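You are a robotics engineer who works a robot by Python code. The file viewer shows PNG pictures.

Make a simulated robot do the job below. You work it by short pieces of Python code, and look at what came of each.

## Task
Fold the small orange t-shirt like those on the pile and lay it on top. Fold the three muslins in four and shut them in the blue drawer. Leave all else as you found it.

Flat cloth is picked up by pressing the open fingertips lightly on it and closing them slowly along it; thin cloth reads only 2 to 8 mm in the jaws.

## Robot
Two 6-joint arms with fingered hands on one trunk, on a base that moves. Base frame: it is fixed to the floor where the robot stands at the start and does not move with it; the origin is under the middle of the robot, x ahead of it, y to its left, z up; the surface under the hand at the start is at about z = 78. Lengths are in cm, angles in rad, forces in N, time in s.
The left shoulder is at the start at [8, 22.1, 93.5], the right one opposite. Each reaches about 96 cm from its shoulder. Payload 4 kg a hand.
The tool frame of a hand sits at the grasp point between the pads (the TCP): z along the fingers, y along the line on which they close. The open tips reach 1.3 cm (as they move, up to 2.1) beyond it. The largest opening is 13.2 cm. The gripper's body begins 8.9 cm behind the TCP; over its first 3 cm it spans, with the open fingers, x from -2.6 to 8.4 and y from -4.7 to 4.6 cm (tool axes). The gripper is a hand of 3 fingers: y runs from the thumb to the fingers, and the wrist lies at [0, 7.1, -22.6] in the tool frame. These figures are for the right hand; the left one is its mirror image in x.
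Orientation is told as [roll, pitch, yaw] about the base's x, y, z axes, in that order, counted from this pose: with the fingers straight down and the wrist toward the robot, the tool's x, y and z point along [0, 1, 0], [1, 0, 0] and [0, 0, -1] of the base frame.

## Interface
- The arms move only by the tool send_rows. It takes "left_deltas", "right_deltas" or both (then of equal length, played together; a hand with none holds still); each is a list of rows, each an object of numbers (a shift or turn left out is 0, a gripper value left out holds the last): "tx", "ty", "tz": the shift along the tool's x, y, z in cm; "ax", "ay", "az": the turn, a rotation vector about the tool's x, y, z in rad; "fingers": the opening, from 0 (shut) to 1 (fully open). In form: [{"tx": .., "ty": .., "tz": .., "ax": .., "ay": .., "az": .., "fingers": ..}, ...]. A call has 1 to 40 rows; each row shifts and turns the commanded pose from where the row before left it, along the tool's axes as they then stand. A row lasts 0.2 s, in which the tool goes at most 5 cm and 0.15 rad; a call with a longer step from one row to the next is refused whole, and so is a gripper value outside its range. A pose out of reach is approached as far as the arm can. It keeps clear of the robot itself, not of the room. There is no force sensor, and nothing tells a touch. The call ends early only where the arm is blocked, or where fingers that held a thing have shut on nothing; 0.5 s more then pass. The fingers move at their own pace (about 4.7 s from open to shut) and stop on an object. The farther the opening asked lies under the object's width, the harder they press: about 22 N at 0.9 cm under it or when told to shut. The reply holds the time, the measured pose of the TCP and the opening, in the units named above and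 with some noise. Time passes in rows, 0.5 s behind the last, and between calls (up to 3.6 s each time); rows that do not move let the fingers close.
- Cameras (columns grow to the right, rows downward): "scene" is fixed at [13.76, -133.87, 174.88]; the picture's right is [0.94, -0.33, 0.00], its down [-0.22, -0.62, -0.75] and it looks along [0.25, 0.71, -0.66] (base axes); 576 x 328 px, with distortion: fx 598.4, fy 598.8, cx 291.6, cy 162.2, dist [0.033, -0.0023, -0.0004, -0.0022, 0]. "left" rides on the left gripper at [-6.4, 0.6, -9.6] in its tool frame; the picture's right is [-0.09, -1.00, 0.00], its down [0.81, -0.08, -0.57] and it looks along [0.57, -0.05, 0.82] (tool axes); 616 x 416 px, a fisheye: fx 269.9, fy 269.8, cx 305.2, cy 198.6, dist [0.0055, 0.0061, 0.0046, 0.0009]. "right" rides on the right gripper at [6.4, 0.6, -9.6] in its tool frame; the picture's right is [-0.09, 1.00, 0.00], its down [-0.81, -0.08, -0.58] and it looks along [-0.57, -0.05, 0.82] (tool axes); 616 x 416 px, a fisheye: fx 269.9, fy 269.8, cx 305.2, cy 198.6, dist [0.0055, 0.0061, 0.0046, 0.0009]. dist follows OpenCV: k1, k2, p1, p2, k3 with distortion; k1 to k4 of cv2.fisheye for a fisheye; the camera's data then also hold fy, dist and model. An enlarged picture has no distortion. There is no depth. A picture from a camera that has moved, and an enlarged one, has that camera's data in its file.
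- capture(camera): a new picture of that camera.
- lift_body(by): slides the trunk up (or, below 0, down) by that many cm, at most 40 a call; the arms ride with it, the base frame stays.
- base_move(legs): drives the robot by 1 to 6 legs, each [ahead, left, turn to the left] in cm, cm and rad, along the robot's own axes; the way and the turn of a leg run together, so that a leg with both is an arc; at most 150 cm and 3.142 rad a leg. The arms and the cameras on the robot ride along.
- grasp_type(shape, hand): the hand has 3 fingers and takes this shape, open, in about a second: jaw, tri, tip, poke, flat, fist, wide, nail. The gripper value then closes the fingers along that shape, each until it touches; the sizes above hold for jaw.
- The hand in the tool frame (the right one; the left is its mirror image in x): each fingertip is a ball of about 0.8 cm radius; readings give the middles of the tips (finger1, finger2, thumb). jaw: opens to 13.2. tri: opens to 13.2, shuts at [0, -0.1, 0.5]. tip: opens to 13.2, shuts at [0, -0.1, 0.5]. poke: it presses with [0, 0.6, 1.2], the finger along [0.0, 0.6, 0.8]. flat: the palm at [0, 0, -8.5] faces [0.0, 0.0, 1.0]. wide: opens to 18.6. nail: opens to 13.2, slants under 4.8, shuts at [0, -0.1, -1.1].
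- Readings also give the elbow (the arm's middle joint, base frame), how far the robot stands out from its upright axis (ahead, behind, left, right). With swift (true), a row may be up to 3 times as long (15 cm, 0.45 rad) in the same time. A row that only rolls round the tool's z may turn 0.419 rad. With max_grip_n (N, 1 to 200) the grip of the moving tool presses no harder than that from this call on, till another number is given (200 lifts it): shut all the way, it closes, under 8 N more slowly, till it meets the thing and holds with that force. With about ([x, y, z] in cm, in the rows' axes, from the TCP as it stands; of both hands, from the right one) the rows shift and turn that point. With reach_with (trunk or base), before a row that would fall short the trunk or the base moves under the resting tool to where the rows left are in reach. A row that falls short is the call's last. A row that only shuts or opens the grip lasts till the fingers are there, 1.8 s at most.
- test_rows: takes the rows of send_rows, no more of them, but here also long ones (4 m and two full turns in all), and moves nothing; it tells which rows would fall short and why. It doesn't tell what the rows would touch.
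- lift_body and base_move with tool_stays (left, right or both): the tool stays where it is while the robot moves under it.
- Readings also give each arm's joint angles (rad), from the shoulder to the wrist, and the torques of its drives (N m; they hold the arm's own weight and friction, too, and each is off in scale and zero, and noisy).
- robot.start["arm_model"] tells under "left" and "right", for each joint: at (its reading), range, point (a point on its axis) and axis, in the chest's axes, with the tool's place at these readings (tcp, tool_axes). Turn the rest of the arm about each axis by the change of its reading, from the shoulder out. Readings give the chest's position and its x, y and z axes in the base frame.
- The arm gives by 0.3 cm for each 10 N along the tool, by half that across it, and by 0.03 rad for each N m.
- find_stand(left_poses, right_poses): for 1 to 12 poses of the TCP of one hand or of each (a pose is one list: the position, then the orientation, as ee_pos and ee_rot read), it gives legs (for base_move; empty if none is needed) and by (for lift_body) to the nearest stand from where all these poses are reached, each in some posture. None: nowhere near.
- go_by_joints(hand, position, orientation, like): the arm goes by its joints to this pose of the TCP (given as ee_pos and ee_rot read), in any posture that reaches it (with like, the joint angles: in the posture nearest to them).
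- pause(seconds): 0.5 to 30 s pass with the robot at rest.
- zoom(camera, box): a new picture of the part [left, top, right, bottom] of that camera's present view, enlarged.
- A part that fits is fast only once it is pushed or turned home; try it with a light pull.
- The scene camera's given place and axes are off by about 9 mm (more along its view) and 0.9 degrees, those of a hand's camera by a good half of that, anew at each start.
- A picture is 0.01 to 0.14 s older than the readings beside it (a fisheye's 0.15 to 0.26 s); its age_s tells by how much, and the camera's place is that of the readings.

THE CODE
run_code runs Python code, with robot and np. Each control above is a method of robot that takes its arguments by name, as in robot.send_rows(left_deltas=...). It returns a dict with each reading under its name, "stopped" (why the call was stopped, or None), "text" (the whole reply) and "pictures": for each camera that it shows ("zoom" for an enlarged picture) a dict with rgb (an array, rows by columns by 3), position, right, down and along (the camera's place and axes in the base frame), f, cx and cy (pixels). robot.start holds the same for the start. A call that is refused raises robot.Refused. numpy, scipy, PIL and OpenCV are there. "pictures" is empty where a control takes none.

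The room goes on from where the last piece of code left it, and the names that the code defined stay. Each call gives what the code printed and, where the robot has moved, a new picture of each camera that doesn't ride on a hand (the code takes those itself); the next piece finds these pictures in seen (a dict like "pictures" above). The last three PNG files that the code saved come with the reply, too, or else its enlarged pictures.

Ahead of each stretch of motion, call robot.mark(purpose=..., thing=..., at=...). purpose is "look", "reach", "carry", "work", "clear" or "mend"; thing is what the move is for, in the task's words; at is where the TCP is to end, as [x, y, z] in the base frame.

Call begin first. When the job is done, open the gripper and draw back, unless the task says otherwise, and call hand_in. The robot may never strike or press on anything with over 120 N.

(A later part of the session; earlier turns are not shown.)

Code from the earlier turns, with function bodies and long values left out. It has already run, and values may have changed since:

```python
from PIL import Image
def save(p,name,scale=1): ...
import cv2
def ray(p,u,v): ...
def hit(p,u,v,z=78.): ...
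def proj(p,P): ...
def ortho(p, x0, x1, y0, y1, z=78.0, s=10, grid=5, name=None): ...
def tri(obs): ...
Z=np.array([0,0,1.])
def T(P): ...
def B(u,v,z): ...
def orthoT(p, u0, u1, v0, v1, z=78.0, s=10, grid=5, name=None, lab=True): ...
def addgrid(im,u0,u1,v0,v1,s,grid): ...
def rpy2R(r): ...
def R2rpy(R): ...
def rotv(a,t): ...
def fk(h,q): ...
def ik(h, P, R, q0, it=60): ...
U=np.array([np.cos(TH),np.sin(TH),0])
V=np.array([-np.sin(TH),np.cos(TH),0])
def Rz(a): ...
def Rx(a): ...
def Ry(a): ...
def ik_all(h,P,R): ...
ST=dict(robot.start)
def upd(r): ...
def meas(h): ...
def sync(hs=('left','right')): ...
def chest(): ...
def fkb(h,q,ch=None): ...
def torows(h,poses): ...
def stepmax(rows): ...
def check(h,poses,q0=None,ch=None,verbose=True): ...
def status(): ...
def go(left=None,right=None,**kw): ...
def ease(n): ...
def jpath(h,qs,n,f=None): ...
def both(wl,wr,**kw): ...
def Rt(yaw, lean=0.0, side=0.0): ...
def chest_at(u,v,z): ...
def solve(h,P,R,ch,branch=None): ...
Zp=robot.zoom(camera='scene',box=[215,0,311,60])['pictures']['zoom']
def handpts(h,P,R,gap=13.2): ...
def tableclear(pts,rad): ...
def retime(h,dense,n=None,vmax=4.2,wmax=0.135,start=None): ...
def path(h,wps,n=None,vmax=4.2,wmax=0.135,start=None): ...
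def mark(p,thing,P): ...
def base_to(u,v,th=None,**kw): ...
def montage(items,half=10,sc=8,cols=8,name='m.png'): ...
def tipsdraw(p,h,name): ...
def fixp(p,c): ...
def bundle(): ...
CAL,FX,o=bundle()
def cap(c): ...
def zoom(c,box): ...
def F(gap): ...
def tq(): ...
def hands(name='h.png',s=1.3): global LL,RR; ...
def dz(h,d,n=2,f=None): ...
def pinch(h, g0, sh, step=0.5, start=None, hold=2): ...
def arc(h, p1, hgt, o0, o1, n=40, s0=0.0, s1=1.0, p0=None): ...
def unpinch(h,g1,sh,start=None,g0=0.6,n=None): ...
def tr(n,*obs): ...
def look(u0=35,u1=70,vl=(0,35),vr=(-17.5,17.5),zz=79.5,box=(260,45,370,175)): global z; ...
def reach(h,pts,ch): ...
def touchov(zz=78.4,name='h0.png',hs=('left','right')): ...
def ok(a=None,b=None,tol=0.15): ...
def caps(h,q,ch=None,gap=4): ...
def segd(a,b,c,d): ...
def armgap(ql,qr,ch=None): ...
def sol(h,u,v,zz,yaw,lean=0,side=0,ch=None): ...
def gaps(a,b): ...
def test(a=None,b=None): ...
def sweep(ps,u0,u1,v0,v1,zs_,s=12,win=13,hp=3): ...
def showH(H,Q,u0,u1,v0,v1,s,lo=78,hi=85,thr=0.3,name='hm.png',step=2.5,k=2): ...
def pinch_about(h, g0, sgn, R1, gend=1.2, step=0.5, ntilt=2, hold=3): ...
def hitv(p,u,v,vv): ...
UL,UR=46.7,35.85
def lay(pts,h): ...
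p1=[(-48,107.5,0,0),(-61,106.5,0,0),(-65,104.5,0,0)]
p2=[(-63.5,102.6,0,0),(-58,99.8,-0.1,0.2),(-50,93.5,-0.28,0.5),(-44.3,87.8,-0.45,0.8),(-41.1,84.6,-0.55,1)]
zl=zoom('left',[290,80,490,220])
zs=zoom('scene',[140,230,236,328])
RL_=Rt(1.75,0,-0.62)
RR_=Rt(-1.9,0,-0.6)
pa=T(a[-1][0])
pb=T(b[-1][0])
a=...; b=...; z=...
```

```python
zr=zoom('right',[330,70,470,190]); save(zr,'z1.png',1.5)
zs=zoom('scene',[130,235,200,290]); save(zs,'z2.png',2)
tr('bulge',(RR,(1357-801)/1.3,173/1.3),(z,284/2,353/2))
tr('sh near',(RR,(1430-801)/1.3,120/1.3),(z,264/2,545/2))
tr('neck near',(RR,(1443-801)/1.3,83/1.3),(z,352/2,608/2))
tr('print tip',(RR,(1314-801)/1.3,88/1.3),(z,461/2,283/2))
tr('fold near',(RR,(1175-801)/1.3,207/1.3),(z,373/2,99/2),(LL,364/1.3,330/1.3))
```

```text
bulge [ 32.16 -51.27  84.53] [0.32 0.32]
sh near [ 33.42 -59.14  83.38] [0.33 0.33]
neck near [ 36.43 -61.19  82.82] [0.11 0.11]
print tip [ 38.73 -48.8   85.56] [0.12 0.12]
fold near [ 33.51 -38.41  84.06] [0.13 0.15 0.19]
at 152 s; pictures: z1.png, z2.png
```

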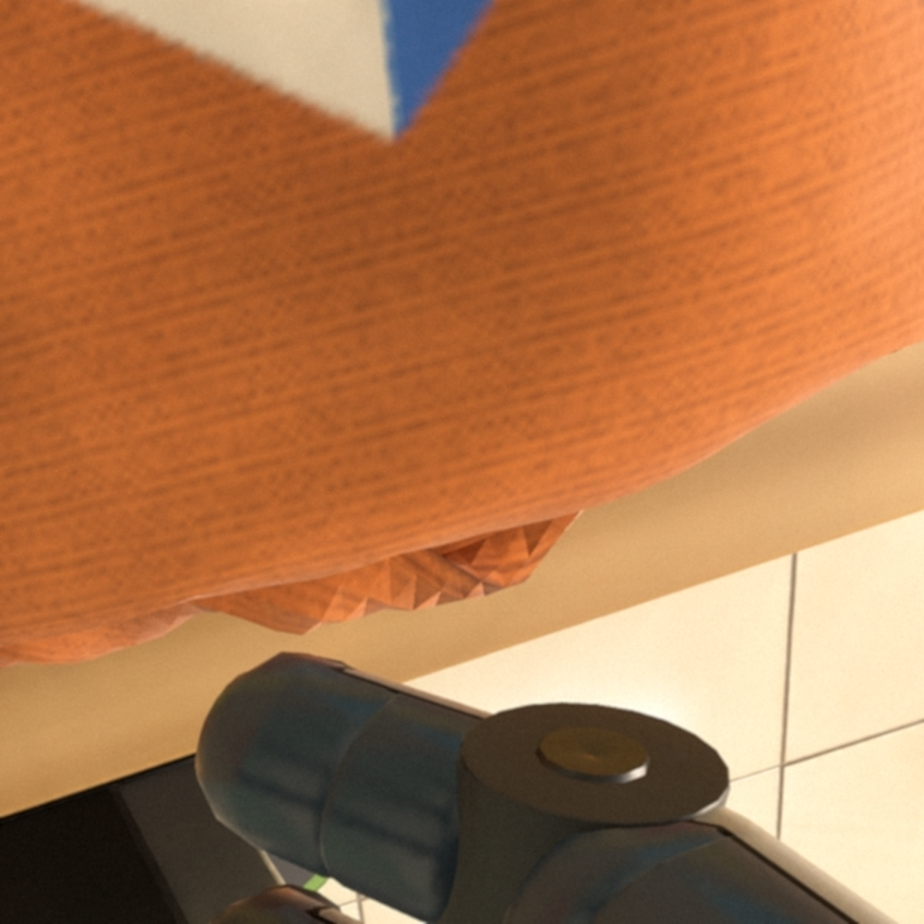

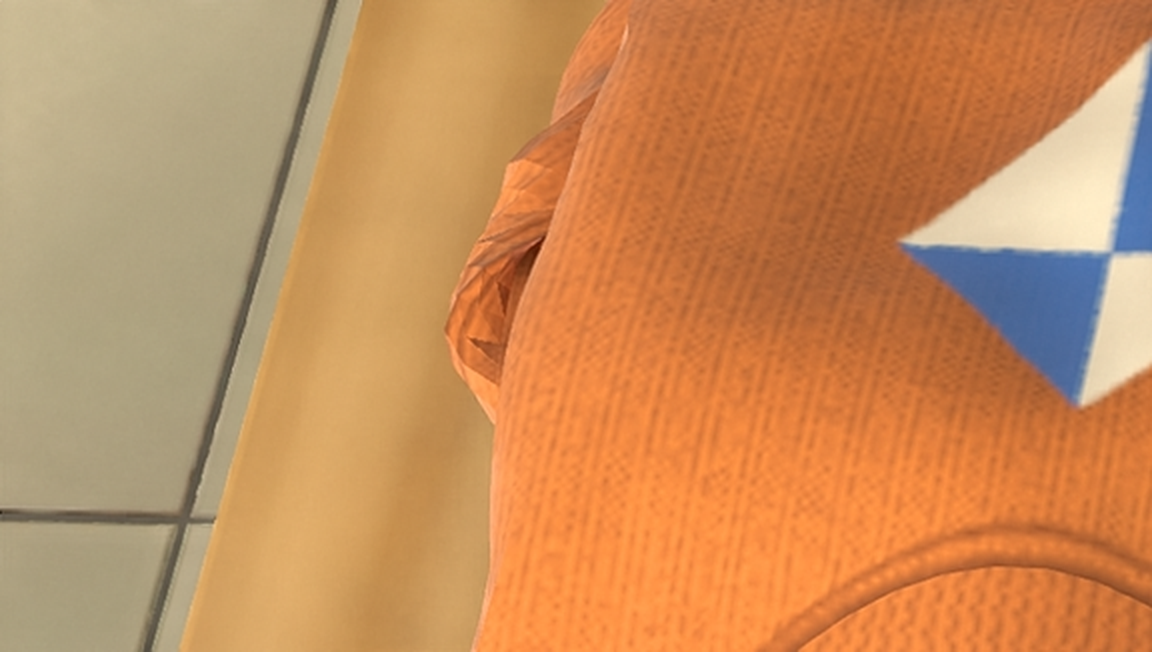

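```python
for cand in [(22,-62,84,-2.6,0.2,0.0),(21,-60,84,-2.5,0.5,0.0),(20,-58,85,-2.3,0.7,0.2),(22,-62,84,-2.6,0.4,0.3)]:
    q,e,m=sol('right',*cand); P,R,pts=fkb('right',q)
    camp=P+R@np.array([6.4,0.6,-9.6]); al=R@np.array([-0.57,-0.05,0.82]); d=B(33,-52,83)-camp
    print(cand,e,m,np.round(q,2),'cam',T(camp),'off-axis %.2f'%np.arccos(d@al/np.linalg.norm(d)),'dir in cam',np.round(np.array([[-0.09,1,0],[-0.81,-0.08,-0.58]])@R.T@d/np.linalg.norm(d),2),'elbow',T(pts[3]))
```

```text
(22, -62, 84, -2.6, 0.2, 0.0) 0.01 0.36 [ 0.09 -0.8   0.    1.8   1.13 -0.45  1.56] cam [ 22.82 -67.78  93.96] off-axis 0.70 dir in cam [-0.64  0.07] elbow [-15.1  -63.29 126.53]
(21, -60, 84, -2.5, 0.5, 0.0) 37.3 0.0 [-1.87 -0.56  0.    1.7  -1.08 -1.32  3.  ] cam [ 20.11 -47.71 102.75] off-axis 0.44 dir in cam [-0.41  0.12] elbow [ 13.78 -81.24 121.69]
(20, -58, 85, -2.3, 0.7, 0.2) 19.25 0.0 [ 1.87 -0.54  0.    1.46 -0.09 -2.01 -0.54] cam [ 16.02 -62.95  91.01] off-axis 1.25 dir in cam [-0.29 -0.9 ] elbow [ 13.7  -49.91 121.48]
(22, -62, 84, -2.6, 0.4, 0.3) 0.02 0.06 [ 1.81 -0.66  0.    1.61  0.78 -1.88  0.73] cam [ 20.82 -70.46  91.78] off-axis 0.52 dir in cam [-0.5  -0.05] elbow [ 13.71 -46.05 123.52]
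at 152 s; pictures: none, as the robot has not moved
```

```python
cand=(20.5,-61,79.5,-2.45,-0.1,0.0)
b=path('right',[(B(27,-52,93),Rt(-2.0,0),F(2.0)),(B(21.5,-59,86),Rt(-2.35,-0.1),F(2.0)),(B(*cand[:3]),Rt(*cand[3:]),F(2.0))])
qs,_,_=check('right',b); print(len(b),np.round(qs[::2],2))
print([round(float(tableclear(*handpts('right',x[0],x[1],3))),1) for x in b])
P,R=b[-1][:2]; camp=P+R@np.array([6.4,0.6,-9.6]); d=B(33,-52,83)-camp; al=R@np.array([-0.57,-0.05,0.82])
print(T(camp),np.arccos(d@al/np.linalg.norm(d)),np.array([[-0.09,1,0],[-0.81,-0.08,-0.58]])@R.T@d/np.linalg.norm(d))
test(None,b)
```

```text
right maxerr 0.02 margins [1.2  0.46 0.5  2.16 0.78 0.57] dq 0.11 elbow zmin 117.9 qend [ 0.01 -0.64  0.    1.68  0.7  -0.7   1.99]
11 [[-0.67 -0.16  0.    1.88  0.37 -1.23  2.43]
 [-0.6  -0.35  0.    2.01  0.41 -1.14  2.41]
 [-0.45 -0.56  0.    2.07  0.51 -1.    2.27]
 [-0.27 -0.68  0.    2.01  0.55 -0.88  2.24]
 [-0.06 -0.68  0.    1.82  0.64 -0.77  2.1 ]
 [ 0.01 -0.64  0.    1.68  0.7  -0.7   1.99]]
[16.4, 16.2, 15.7, 14.8, 13.7, 12.1, 9.9, 7.5, 4.8, 3.2, 2.9]
[ 25.06 -66.31  88.69] 1.0921814718483271 [-0.874  0.172]
every row is in reach
at 152 s; pictures: scene
```

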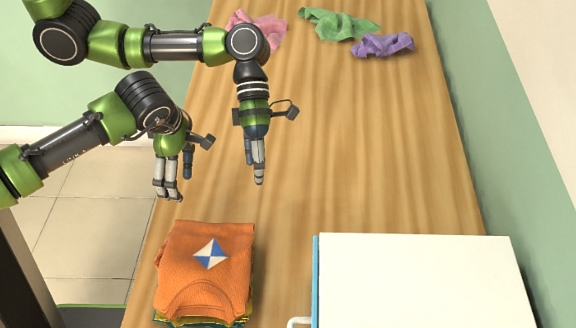

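```python
cand=(21.5,-59,81.5,-2.65,0.0,0.4)
b=path('right',[(B(28,-51,93),Rt(-2.05,0,0.1),F(2.0)),(B(22.5,-57,87),Rt(-2.5,0,0.3),F(2.0)),(B(*cand[:3]),Rt(*cand[3:]),F(2.0))],n=13)
print([round(float(tableclear(*handpts('right',x[0],x[1],3))),1) for x in b])
P,R=b[-1][:2]; camp=P+R@np.array([6.4,0.6,-9.6]); d=B(33,-52,83)-camp; al=R@np.array([-0.57,-0.05,0.82])
print(T(camp),np.arccos(d@al/np.linalg.norm(d)))
if ok(None,b) and test(None,b):
    mark('look','orange t-shirt',b[-1][0])
    r=go(right=b); status(); RR=cap('right'); save(RR,'h0.png',1.6)
    uv=proj(RR,B(34,-52,83))[0]; zr=zoom('right',[max(uv[0]-85,0),uv[1]-85,uv[0]+85,uv[1]+85]); save(zr,'z1.png',1.6)
```

```text
[16.3, 16.1, 15.6, 14.9, 13.8, 12.7, 11.6, 10.6, 9.5, 8.3, 6.0, 4.0, 3.3]
[ 23.99 -68.2   88.03] 0.7716816439241817
right maxerr 0.01 margins [1.15 0.44 0.52 1.81 0.78 0.57] dq 0.25 elbow zmin 117.9 qend [ 0.71 -0.61  0.    1.61  1.04 -1.2   1.56]
right hand would fall short: row 10, 11, 12, 13 (row 10: the arm would meet the robot's body; short by 0.5 cm and 0.017 rad; no clear posture reaches the last pose from here; it does with the base 10.0 cm ahead and 0.0 to the left; it does with the tool turned by [0.035, -0.244, -0.087] rad about the base axes; with reach_with the robot looks for a place from which the rows are in reach)
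at 152 s; pictures: scene
```

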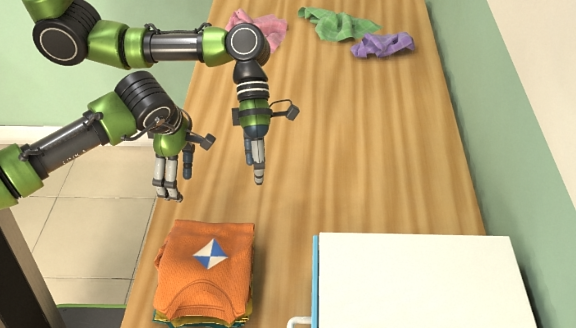

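```python
cand=(21.5,-55.5,81.5,-2.65,-0.1,0.35)
b=path('right',[(B(28,-49,93),Rt(-2.05,0,0.1),F(2.0)),(B(22.5,-54,87),Rt(-2.5,-0.08,0.28),F(2.0)),(B(*cand[:3]),Rt(*cand[3:]),F(2.0))],n=13)
P,R=b[-1][:2]; camp=P+R@np.array([6.4,0.6,-9.6]); d=B(33,-52,83)-camp; al=R@np.array([-0.57,-0.05,0.82])
print(T(camp),np.arccos(d@al/np.linalg.norm(d)),min(tableclear(*handpts('right',x[0],x[1],3)) for x in b))
if ok(None,b) and test(None,b):
    mark('look','orange t-shirt',b[-1][0])
    r=go(right=b); status(); RR=cap('right'); save(RR,'h0.png',1.6)
    uv=proj(RR,B(34,-52,83))[0]; zr=zoom('right',[max(uv[0]-85,0),uv[1]-85,uv[0]+85,uv[1]+85]); save(zr,'z1.png',1.6)
```

```text
[ 24.94 -64.26  88.21] 0.884129688706848 3.170442236416086
right maxerr 0.01 margins [1.2  0.47 0.54 1.82 0.78 0.57] dq 0.13 elbow zmin 117.9 qend [ 0.13 -0.62  0.    1.65  1.05 -0.81  1.96]
every row is in reach
left T [ 50.98 -35.12  96.  ] err [-0.02 -0.12  0.  ] rot err 0.001 gap 5.0 q [-0.09  0.07  0.    1.58  0.82 -1.44  1.83]
right T [ 21.43 -55.55  81.43] err [-0.07 -0.05 -0.07] rot err 0.003 gap 1.94 q [ 0.14 -0.62  0.    1.65  1.05 -0.81  1.94]
t 155.1 chest [  1.1  -43.36 155.49] stopped None
at 155 s; pictures: scene, h0.png, z1.png
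```

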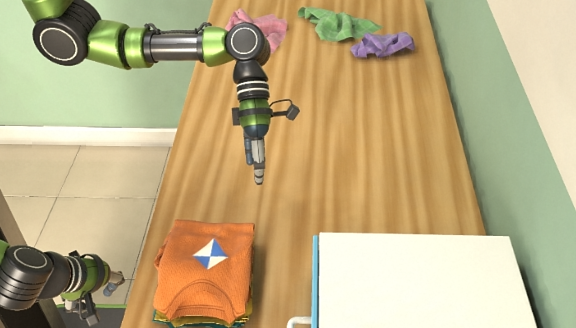

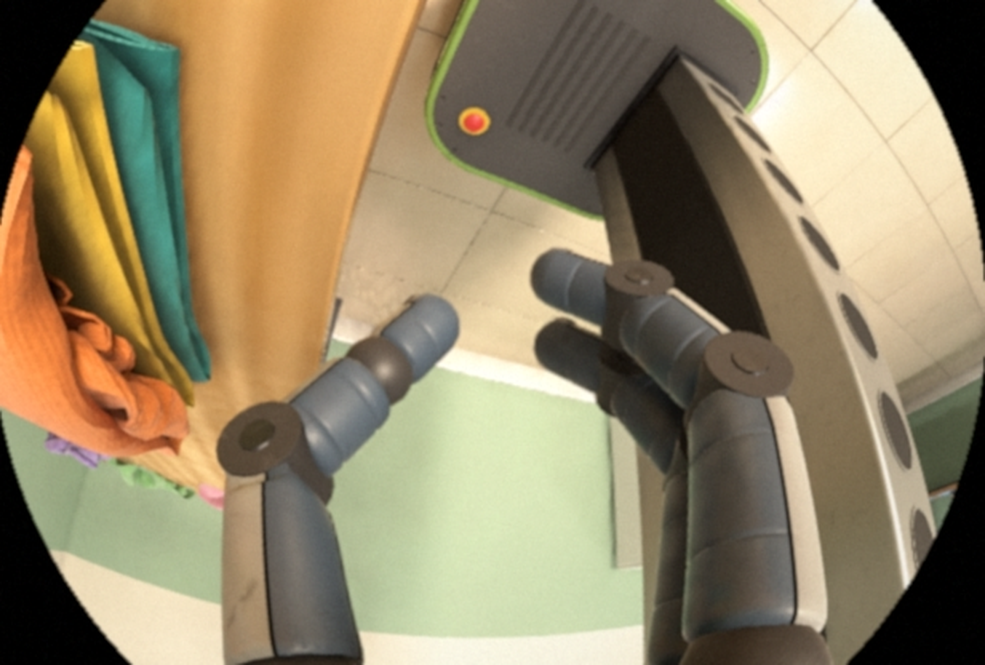

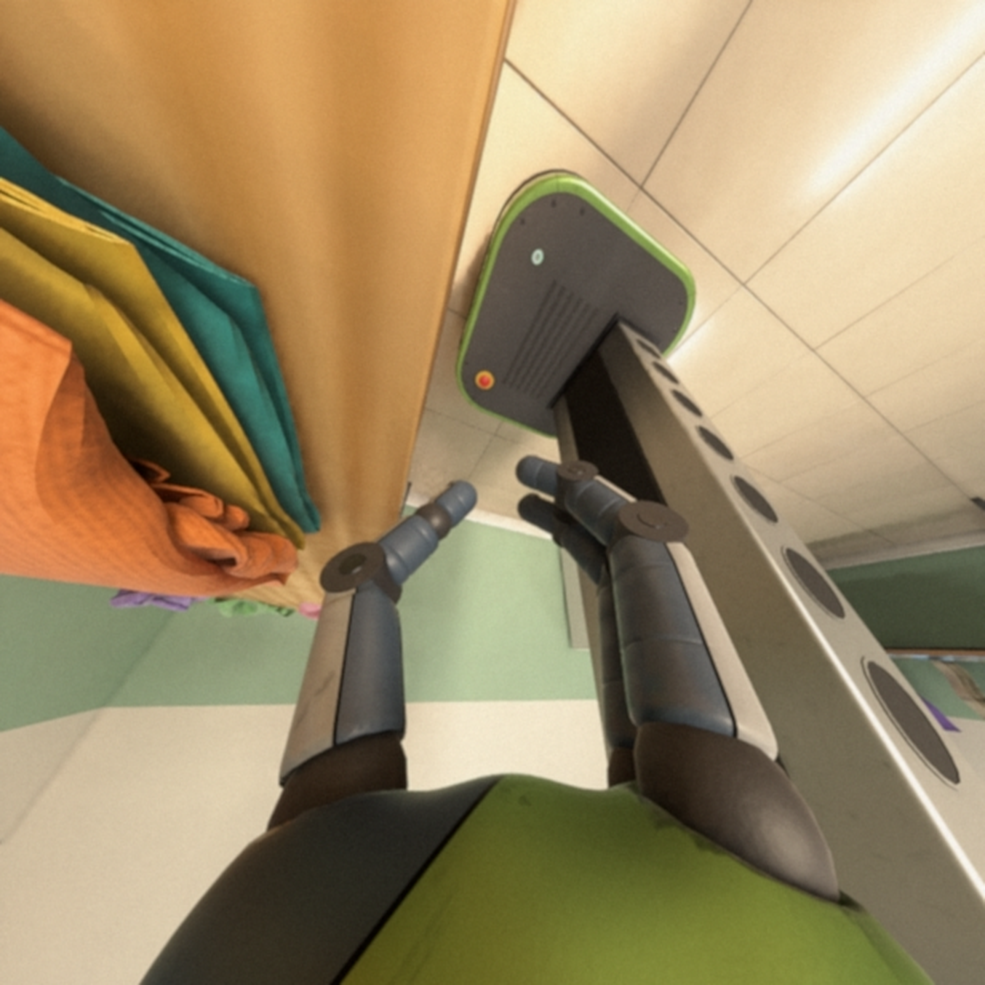

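```python
def sideview(p,u,v0,v1,z0,z1,s=35,name=None,grid=2.5):
    vs=v1-np.arange(int((v1-v0)*s))/s; zs_=z1-np.arange(int((z1-z0)*s))/s
    Vv,Zz=np.meshgrid(vs,zs_); P=u*U+Vv.ravel()[:,None]*V+Zz.ravel()[:,None]*Z
    uv=proj(p,P).astype(np.float32)
    im=np.ascontiguousarray(cv2.remap(p['rgb'],uv[:,0].reshape(Vv.shape),uv[:,1].reshape(Vv.shape),cv2.INTER_CUBIC))
    im=addgrid(im,z0,z1,v0,v1,s,grid)
    if name: Image.fromarray(im).save(name)
    return im
zr=zoom('right',[25,165,130,285]); save(np.ascontiguousarray(np.rot90(zr['rgb'],-1)),'z1.png',1.6)
sideview(RR,33,-64,-35,76,90,s=45,name='o1.png');
```

```text
at 155 s; pictures: z1.png, o1.png
```

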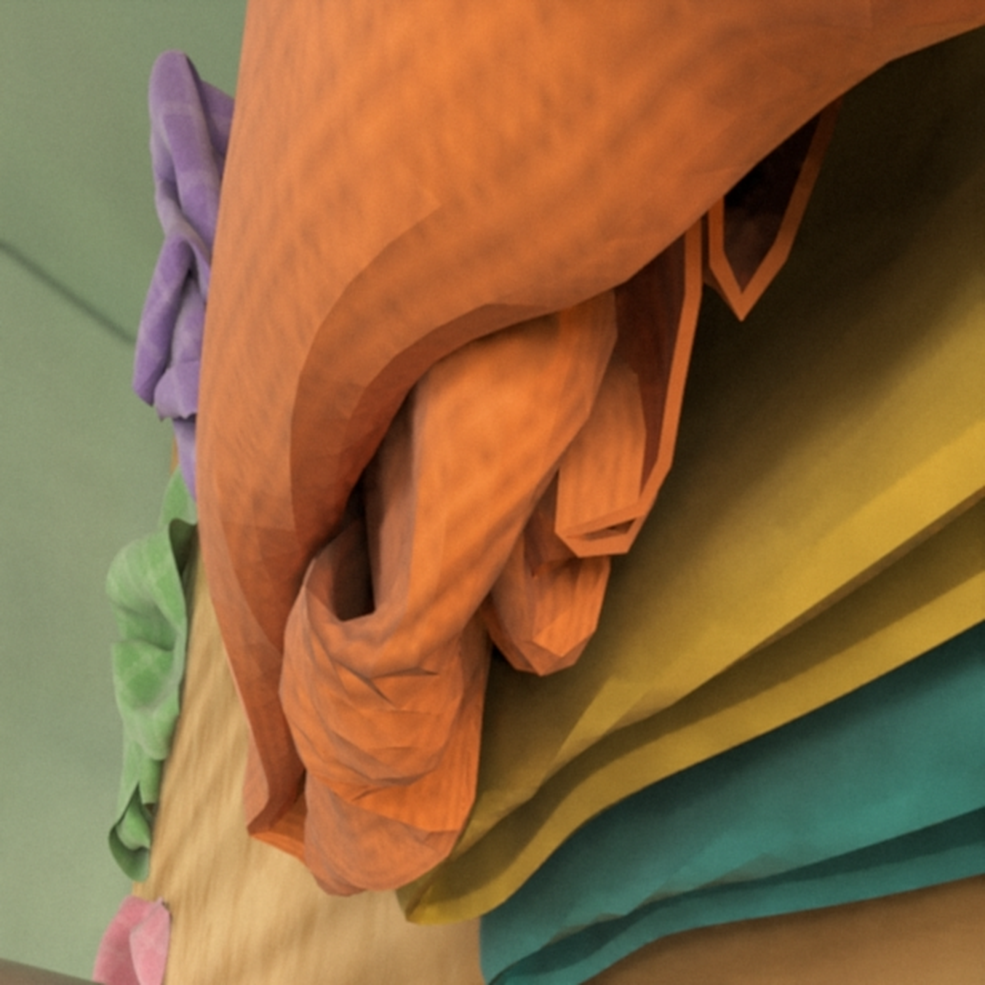

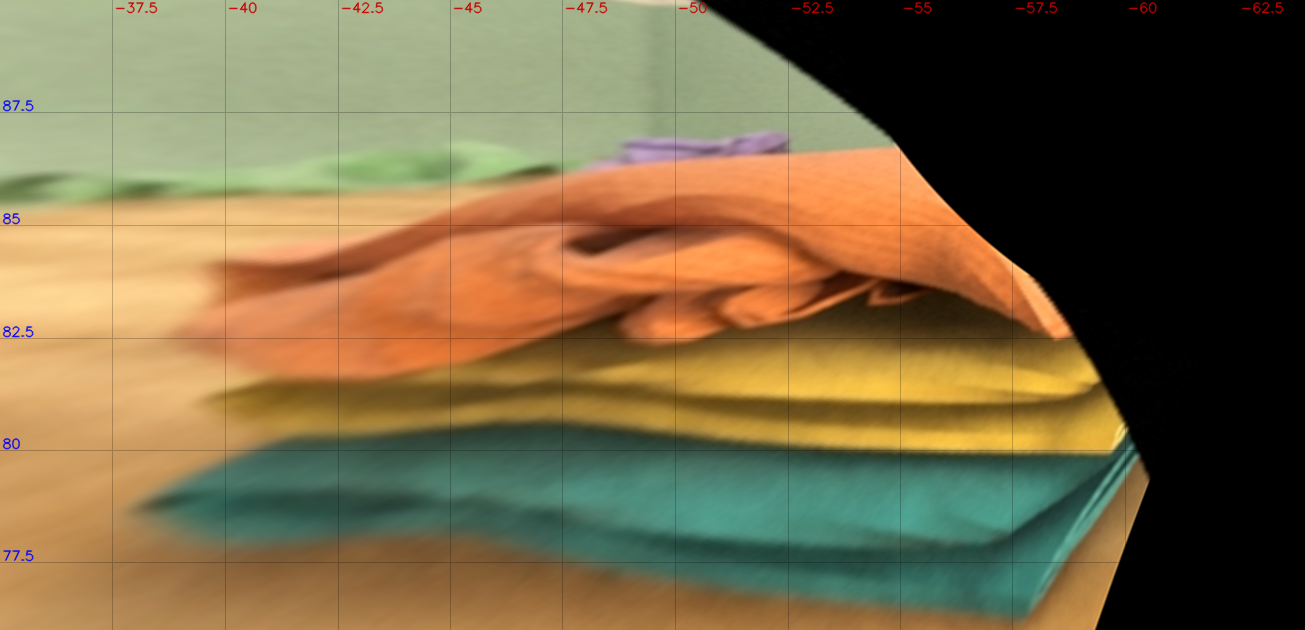

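```python
BU,BV=12,24
bx,by,_=ST['robot x, y, heading']; b0=T([bx,by,0])
off=np.array([b0[0]-BU,b0[1]-BV,15.0])
tl=np.array([62,48,99.])+off; trr=np.array([50,27,97.])+off
a=path('left',[(B(*tl),Rt(1.75,0.4),F(5))],n=16)
b=path('right',[(B(24,-53,90),Rt(-2.45,-0.05,0.25),F(4)),(B(33,-46,103),Rt(-2.0,0.15,0.2),F(4)),(B(*trr),Rt(-1.75,0.3,0.2),F(4))],n=16)
print(gaps(a,b))
if ok(a,b) and test(a,b):
    mark('reach','muslins',B(50,36,85))
    r=go(left=a,right=b)
    base_to(BU,BV); upd(robot.lift_body(by=-15)); sync(); status()
    LL=cap('left'); RR=cap('right'); save(LL,'h0.png',1.7); save(RR,'h1.png',1.7)
    a=orthoT(LL,28,98,25,72,z=79,s=14,grid=5); b=orthoT(RR,28,98,25,72,z=79,s=14,grid=5)
    Image.fromarray(np.hstack([a,b])).save('o1.png')
```

```text
(14.3, 7, 7)
left maxerr 0.00 margins [1.59 1.12 0.36 2.04 0.24 1.18] dq 0.06 elbow zmin 117.9 qend [ 0.28 -0.03  0.    2.2   0.82 -1.77  1.67]
right maxerr 0.01 margins [1.29 0.47 0.24 1.83 0.78 0.64] dq 0.11 elbow zmin 118.3 qend [-0.57 -0.25  0.    2.32  0.51 -1.22  2.3 ]
every row is in reach
base [12.53 23.56  0.  ] hd -0.005 None
left T [62.4  47.54 99.08] err [0. 0. 0.] rot err 0.000 gap 5.0 q [ 0.28 -0.03  0.    2.22  0.82 -1.77  1.67]
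right T [50.33 26.5  97.06] err [0. 0. 0.] rot err 0.000 gap 3.91 q [-0.58 -0.26  0.    2.33  0.51 -1.22  2.3 ]
t 165.2 chest [ 12.82  23.58 140.52] stopped None
at 165 s; pictures: scene, h0.png, h1.png, o1.png
```

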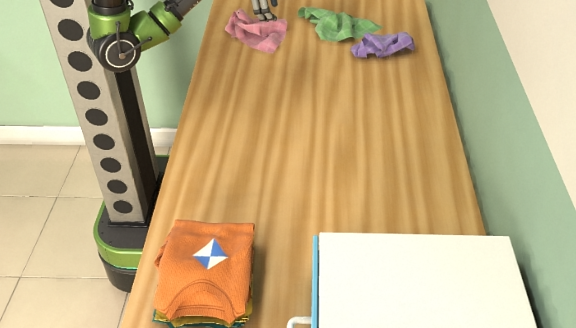

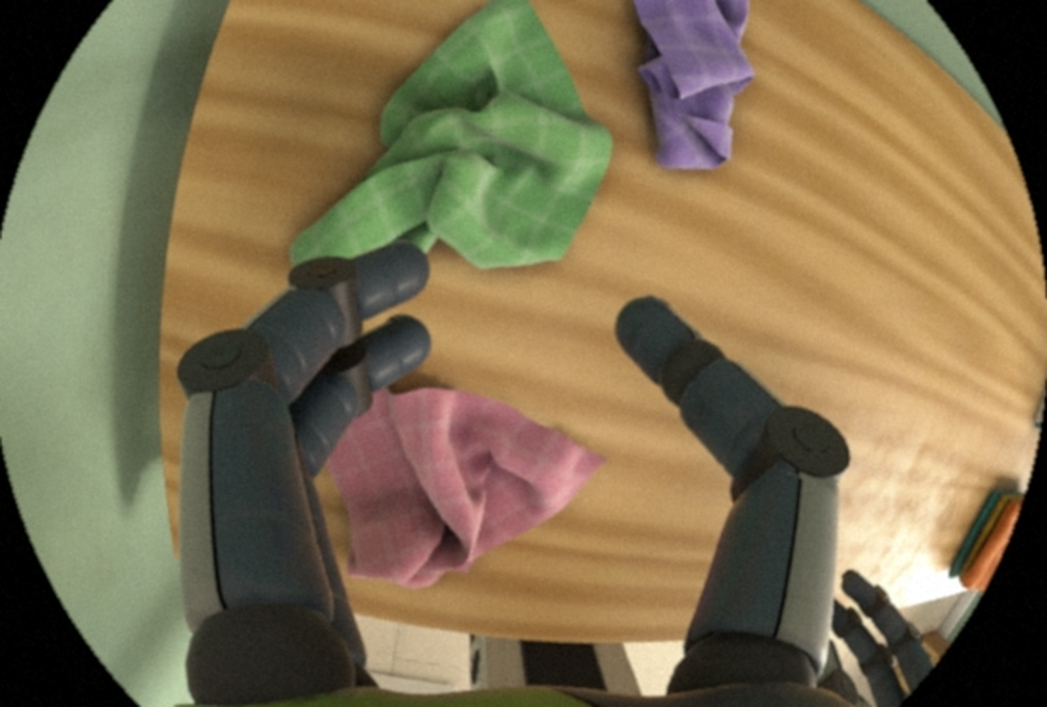

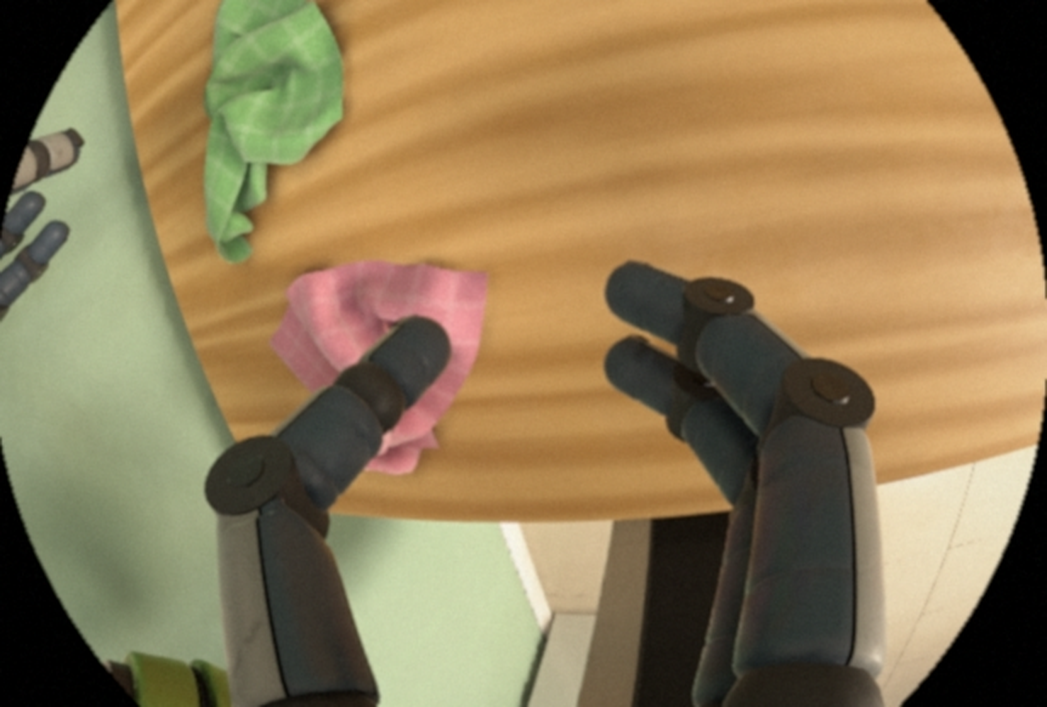

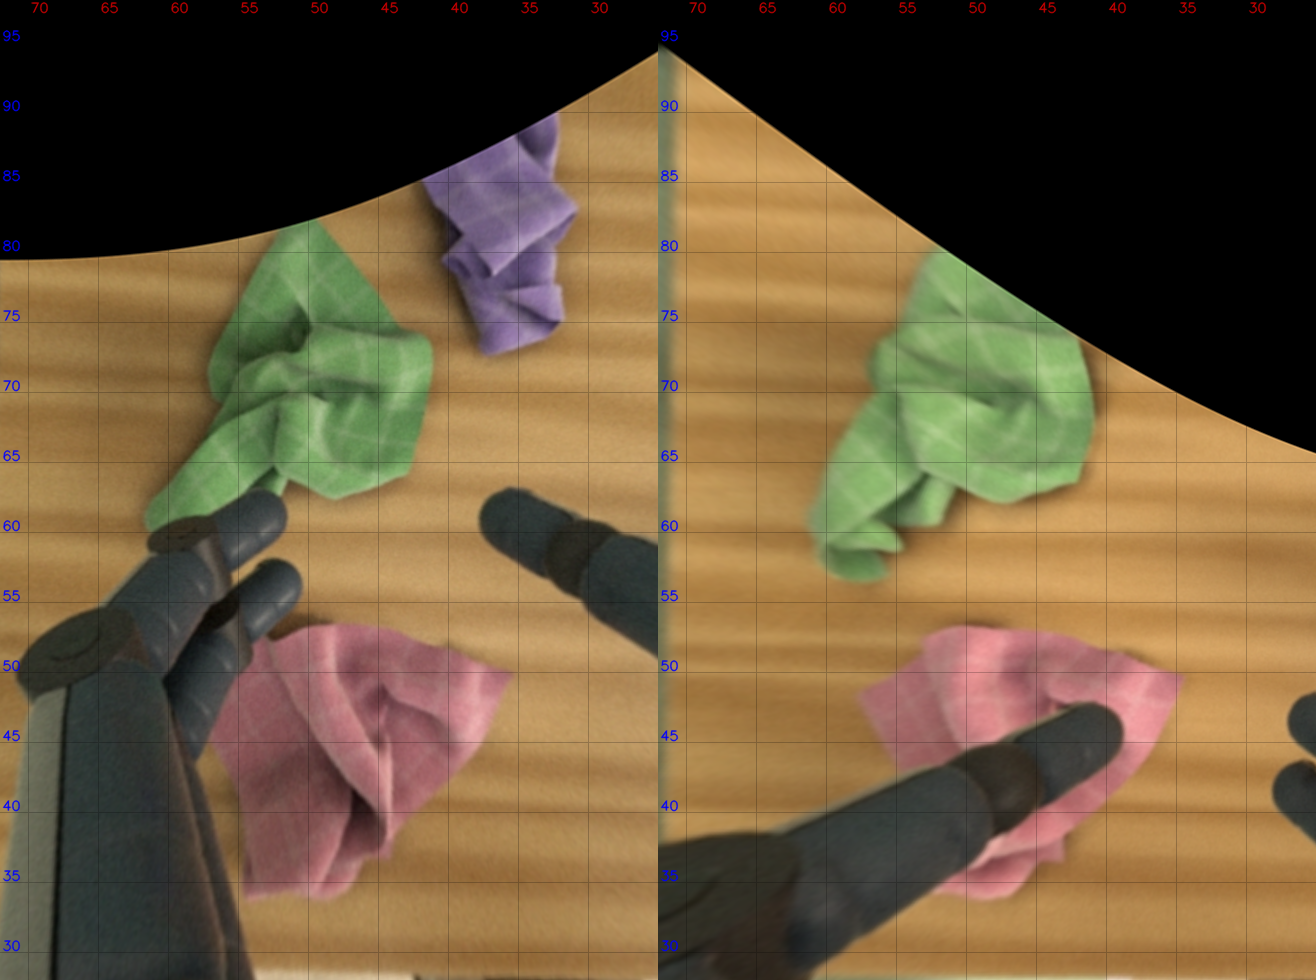

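```python
zl=zoom('left',[180,195,365,360]); zr=zoom('right',[150,130,300,285]); save(np.hstack([zl['rgb'],zr['rgb']]),'z1.png',1.25)
zg=zoom('left',[165,5,375,165]); zg2=zoom('left',[355,5,465,110]); save(np.hstack([zg['rgb'],zg2['rgb']]),'z2.png',1.25)
a=orthoT(zr,35,60,30,62,z=78.2,s=25,grid=2.5); b=orthoT(fixp(Zp,CAL['scene']),35,60,30,62,z=78.2,s=25,grid=2.5)
Image.fromarray(np.hstack([a,b])).save('o1.png')
```

```text
at 165 s; pictures: z1.png, z2.png, o1.png
```

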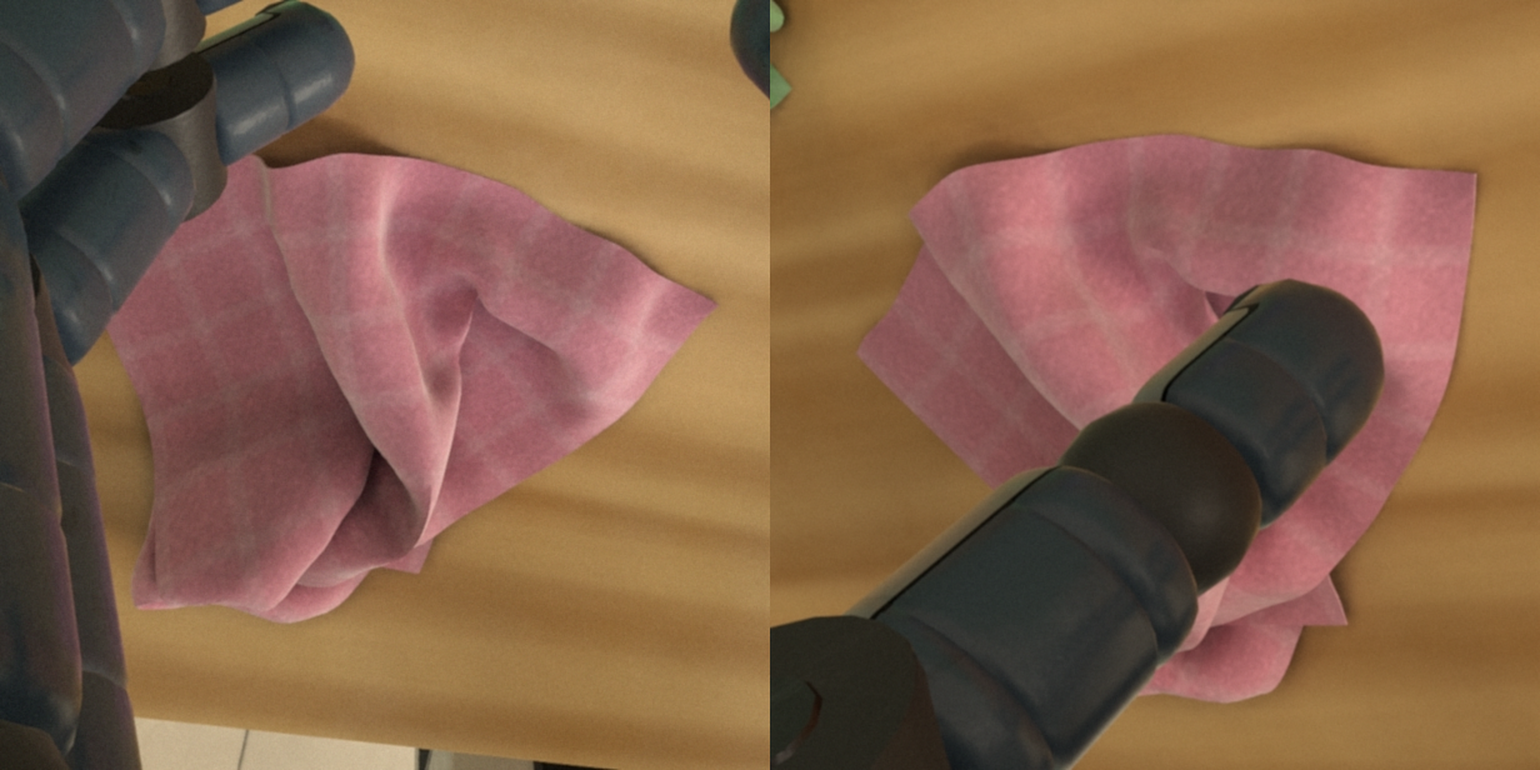

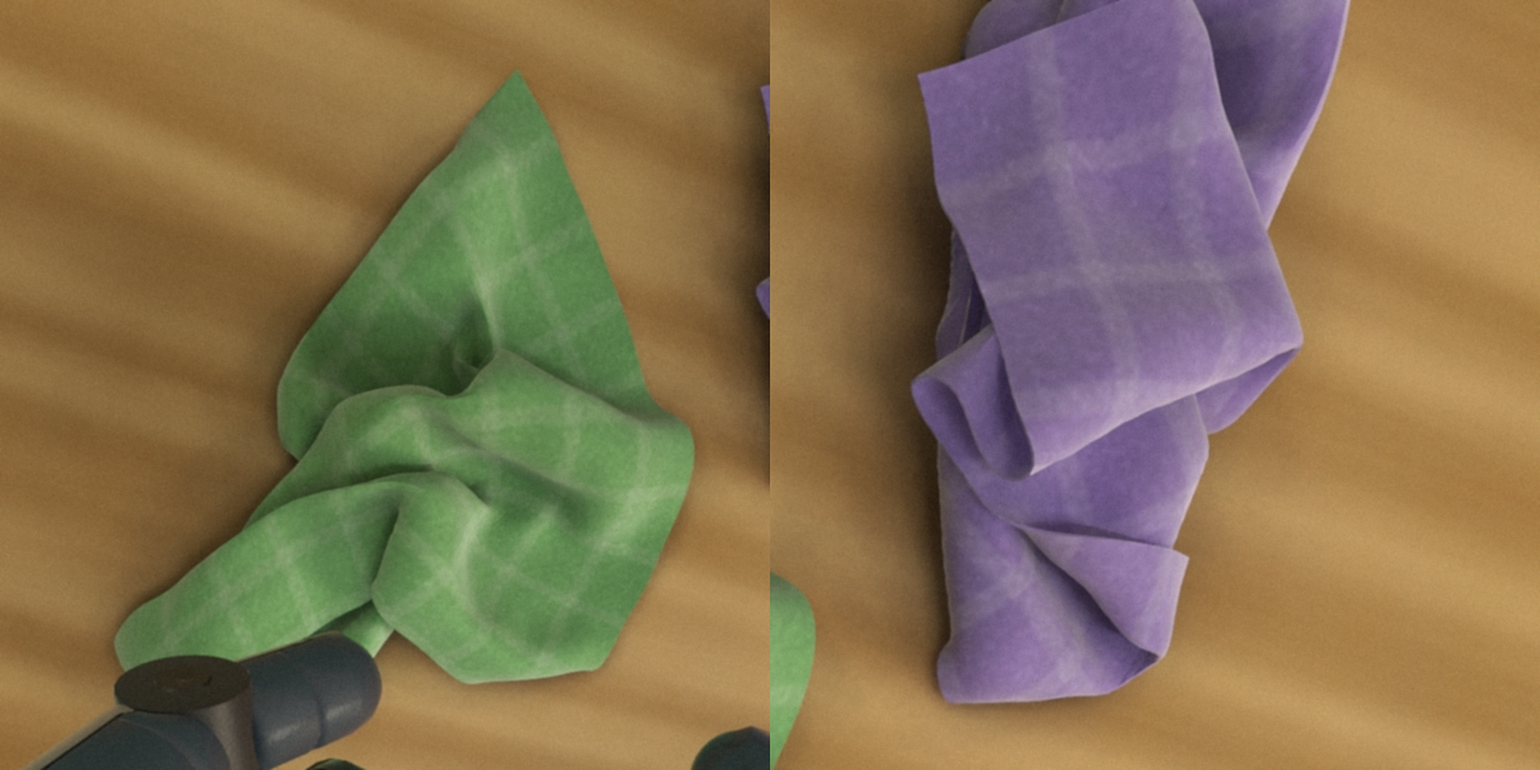

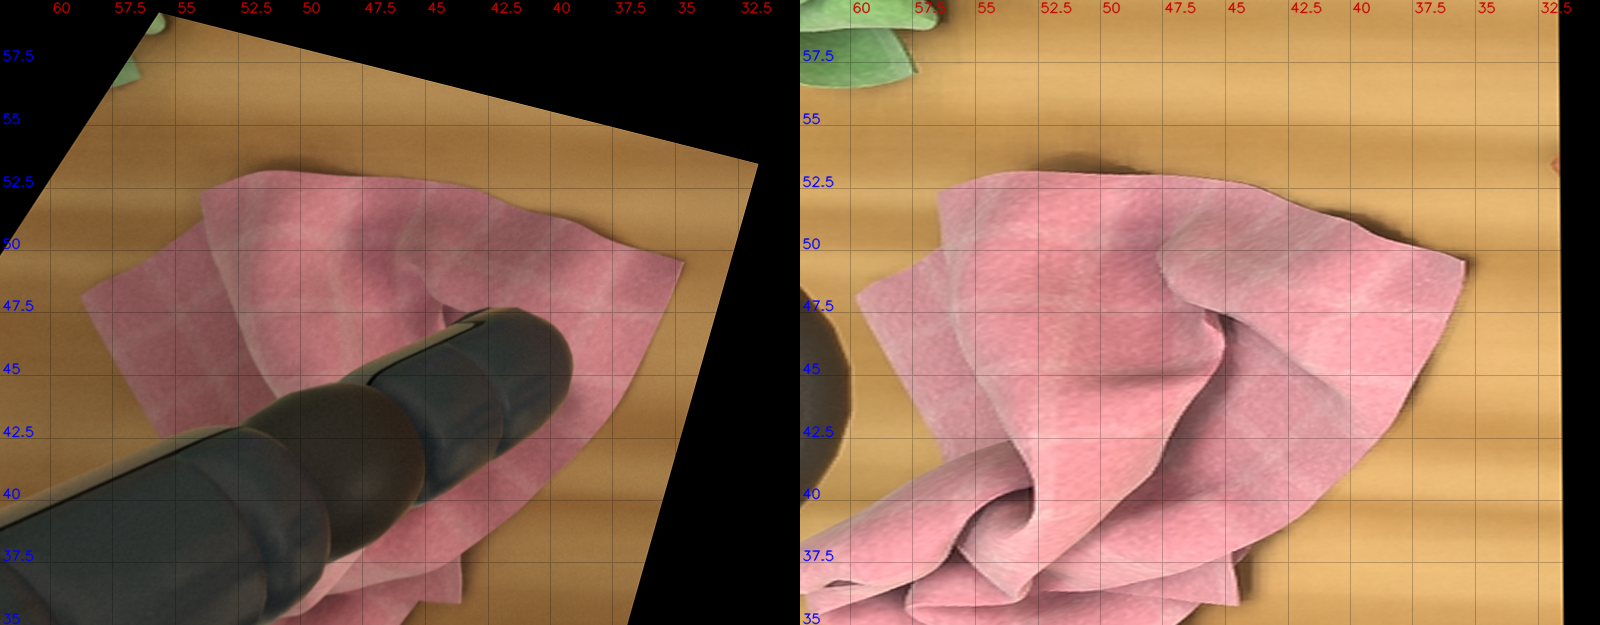

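```python
GL=(48.5,54.85,2.15); GR=(48.95,39.0,-1.29)
a=path('left',[(B(52,53.5,89),Rt(2.05,0.1),F(3.3)),(B(GL[0],GL[1],83.5),Rt(GL[2]),F(3.3)),(B(GL[0],GL[1],80.6),Rt(GL[2]),F(3.3))],n=11)
b=path('right',[(B(49.2,36,88),Rt(-1.4,0.08,0.05),F(3.5)),(B(GR[0],GR[1],83.5),Rt(GR[2]),F(3.5)),(B(GR[0],GR[1],80.6),Rt(GR[2]),F(3.5))],n=11)
print(gaps(a,b))
if ok(a,b) and test(a,b):
    mark('reach','pink muslin',B(GR[0],GR[1],79.3))
    r=go(left=a,right=b); status(); touchov(78.15)
```

```text
(5.4, 7, 7)
left maxerr 0.01 margins [1.3  0.89 0.35 2.04 0.22 1.27] dq 0.06 elbow zmin 102.8 qend [ 0.57 -0.26  0.    1.94  0.7  -1.64  1.65]
right maxerr 0.01 margins [1.07 0.91 0.25 2.24 0.61 0.71] dq 0.11 elbow zmin 102.9 qend [-0.79  0.13  0.    1.52  0.62 -1.32  2.03]
every row is in reach
left T [48.41 54.85 80.49] err [-0.09 -0.   -0.11] rot err 0.007 gap 3.3 q [ 0.57 -0.27  0.    1.94  0.7  -1.65  1.64]
right T [48.87 38.99 80.45] err [-0.08 -0.01 -0.15] rot err 0.004 gap 3.71 q [-0.8   0.13  0.    1.52  0.62 -1.32  2.03]
t 168.5 chest [ 12.78  23.64 140.54] stopped None
at 169 s; pictures: scene, h0.png
```

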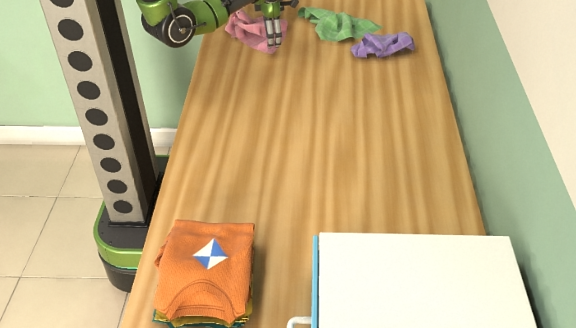

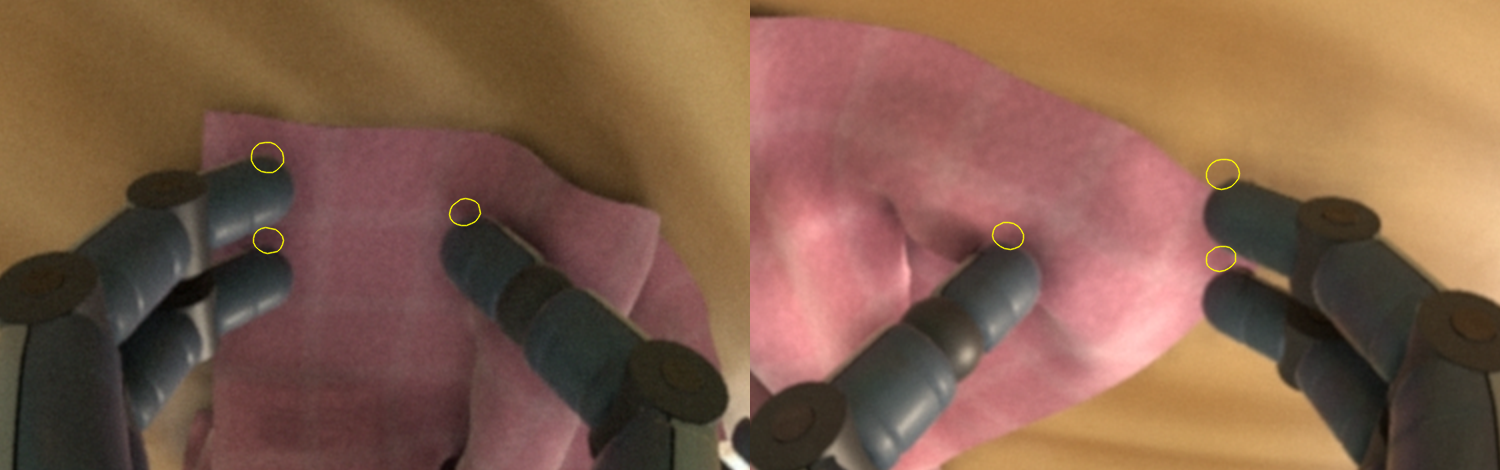

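```python
GR=(48.95,39.0,-1.85)
a=path('left',[(B(GL[0]-0.3,GL[1]+0.5,80.4),Rt(GL[2])),(B(GL[0]-0.3,GL[1]+0.5,79.35),Rt(GL[2]))],n=7)
b=path('right',[(B(GR[0],GR[1],80.5),Rt(GR[2])),(B(GR[0],GR[1],79.35),Rt(GR[2]))],n=7)
if ok(a,b) and test(a,b):
    r=go(left=a,right=b); status(); tq(); touchov(78.15,'h1.png')
```

```text
left maxerr 0.00 margins [1.28 0.89 0.63 2.16 0.36 1.35] dq 0.01 elbow zmin 103.3 qend [ 0.58 -0.26  0.    1.9   0.7  -1.63  1.61]
right maxerr 0.02 margins [1.01 1.21 0.96 2.25 0.7  0.37] dq 0.13 elbow zmin 103.4 qend [-0.86  0.06  0.    1.58  0.33 -1.01  2.62]
every row is in reach
left T [48.08 55.28 79.49] err [-0.12 -0.07  0.14] rot err 0.005 gap 3.35 q [ 0.59 -0.27  0.    1.91  0.7  -1.63  1.61]
right T [48.88 38.9  79.34] err [-0.07 -0.1  -0.01] rot err 0.007 gap 3.55 q [-0.86  0.06  0.    1.58  0.32 -1.02  2.62]
t 170.5 chest [ 12.7   23.59 140.55] stopped None
tqL [-0.19, 1.54, -1.14, 5.49, 0.18, -0.11, -0.06] tqR [-0.3, 10.24, -0.44, 6.26, 0.14, 0.66, -0.04]
tipsL [[-1.17, 2.38, 0.54], [1.21, 2.39, 0.48], [0.01, -2.65, 0.4]] tipsR [[1.28, 2.53, 0.51], [-1.18, 2.48, 0.54], [0.0, -2.49, 0.43]]
at 171 s; pictures: scene, h1.png
```

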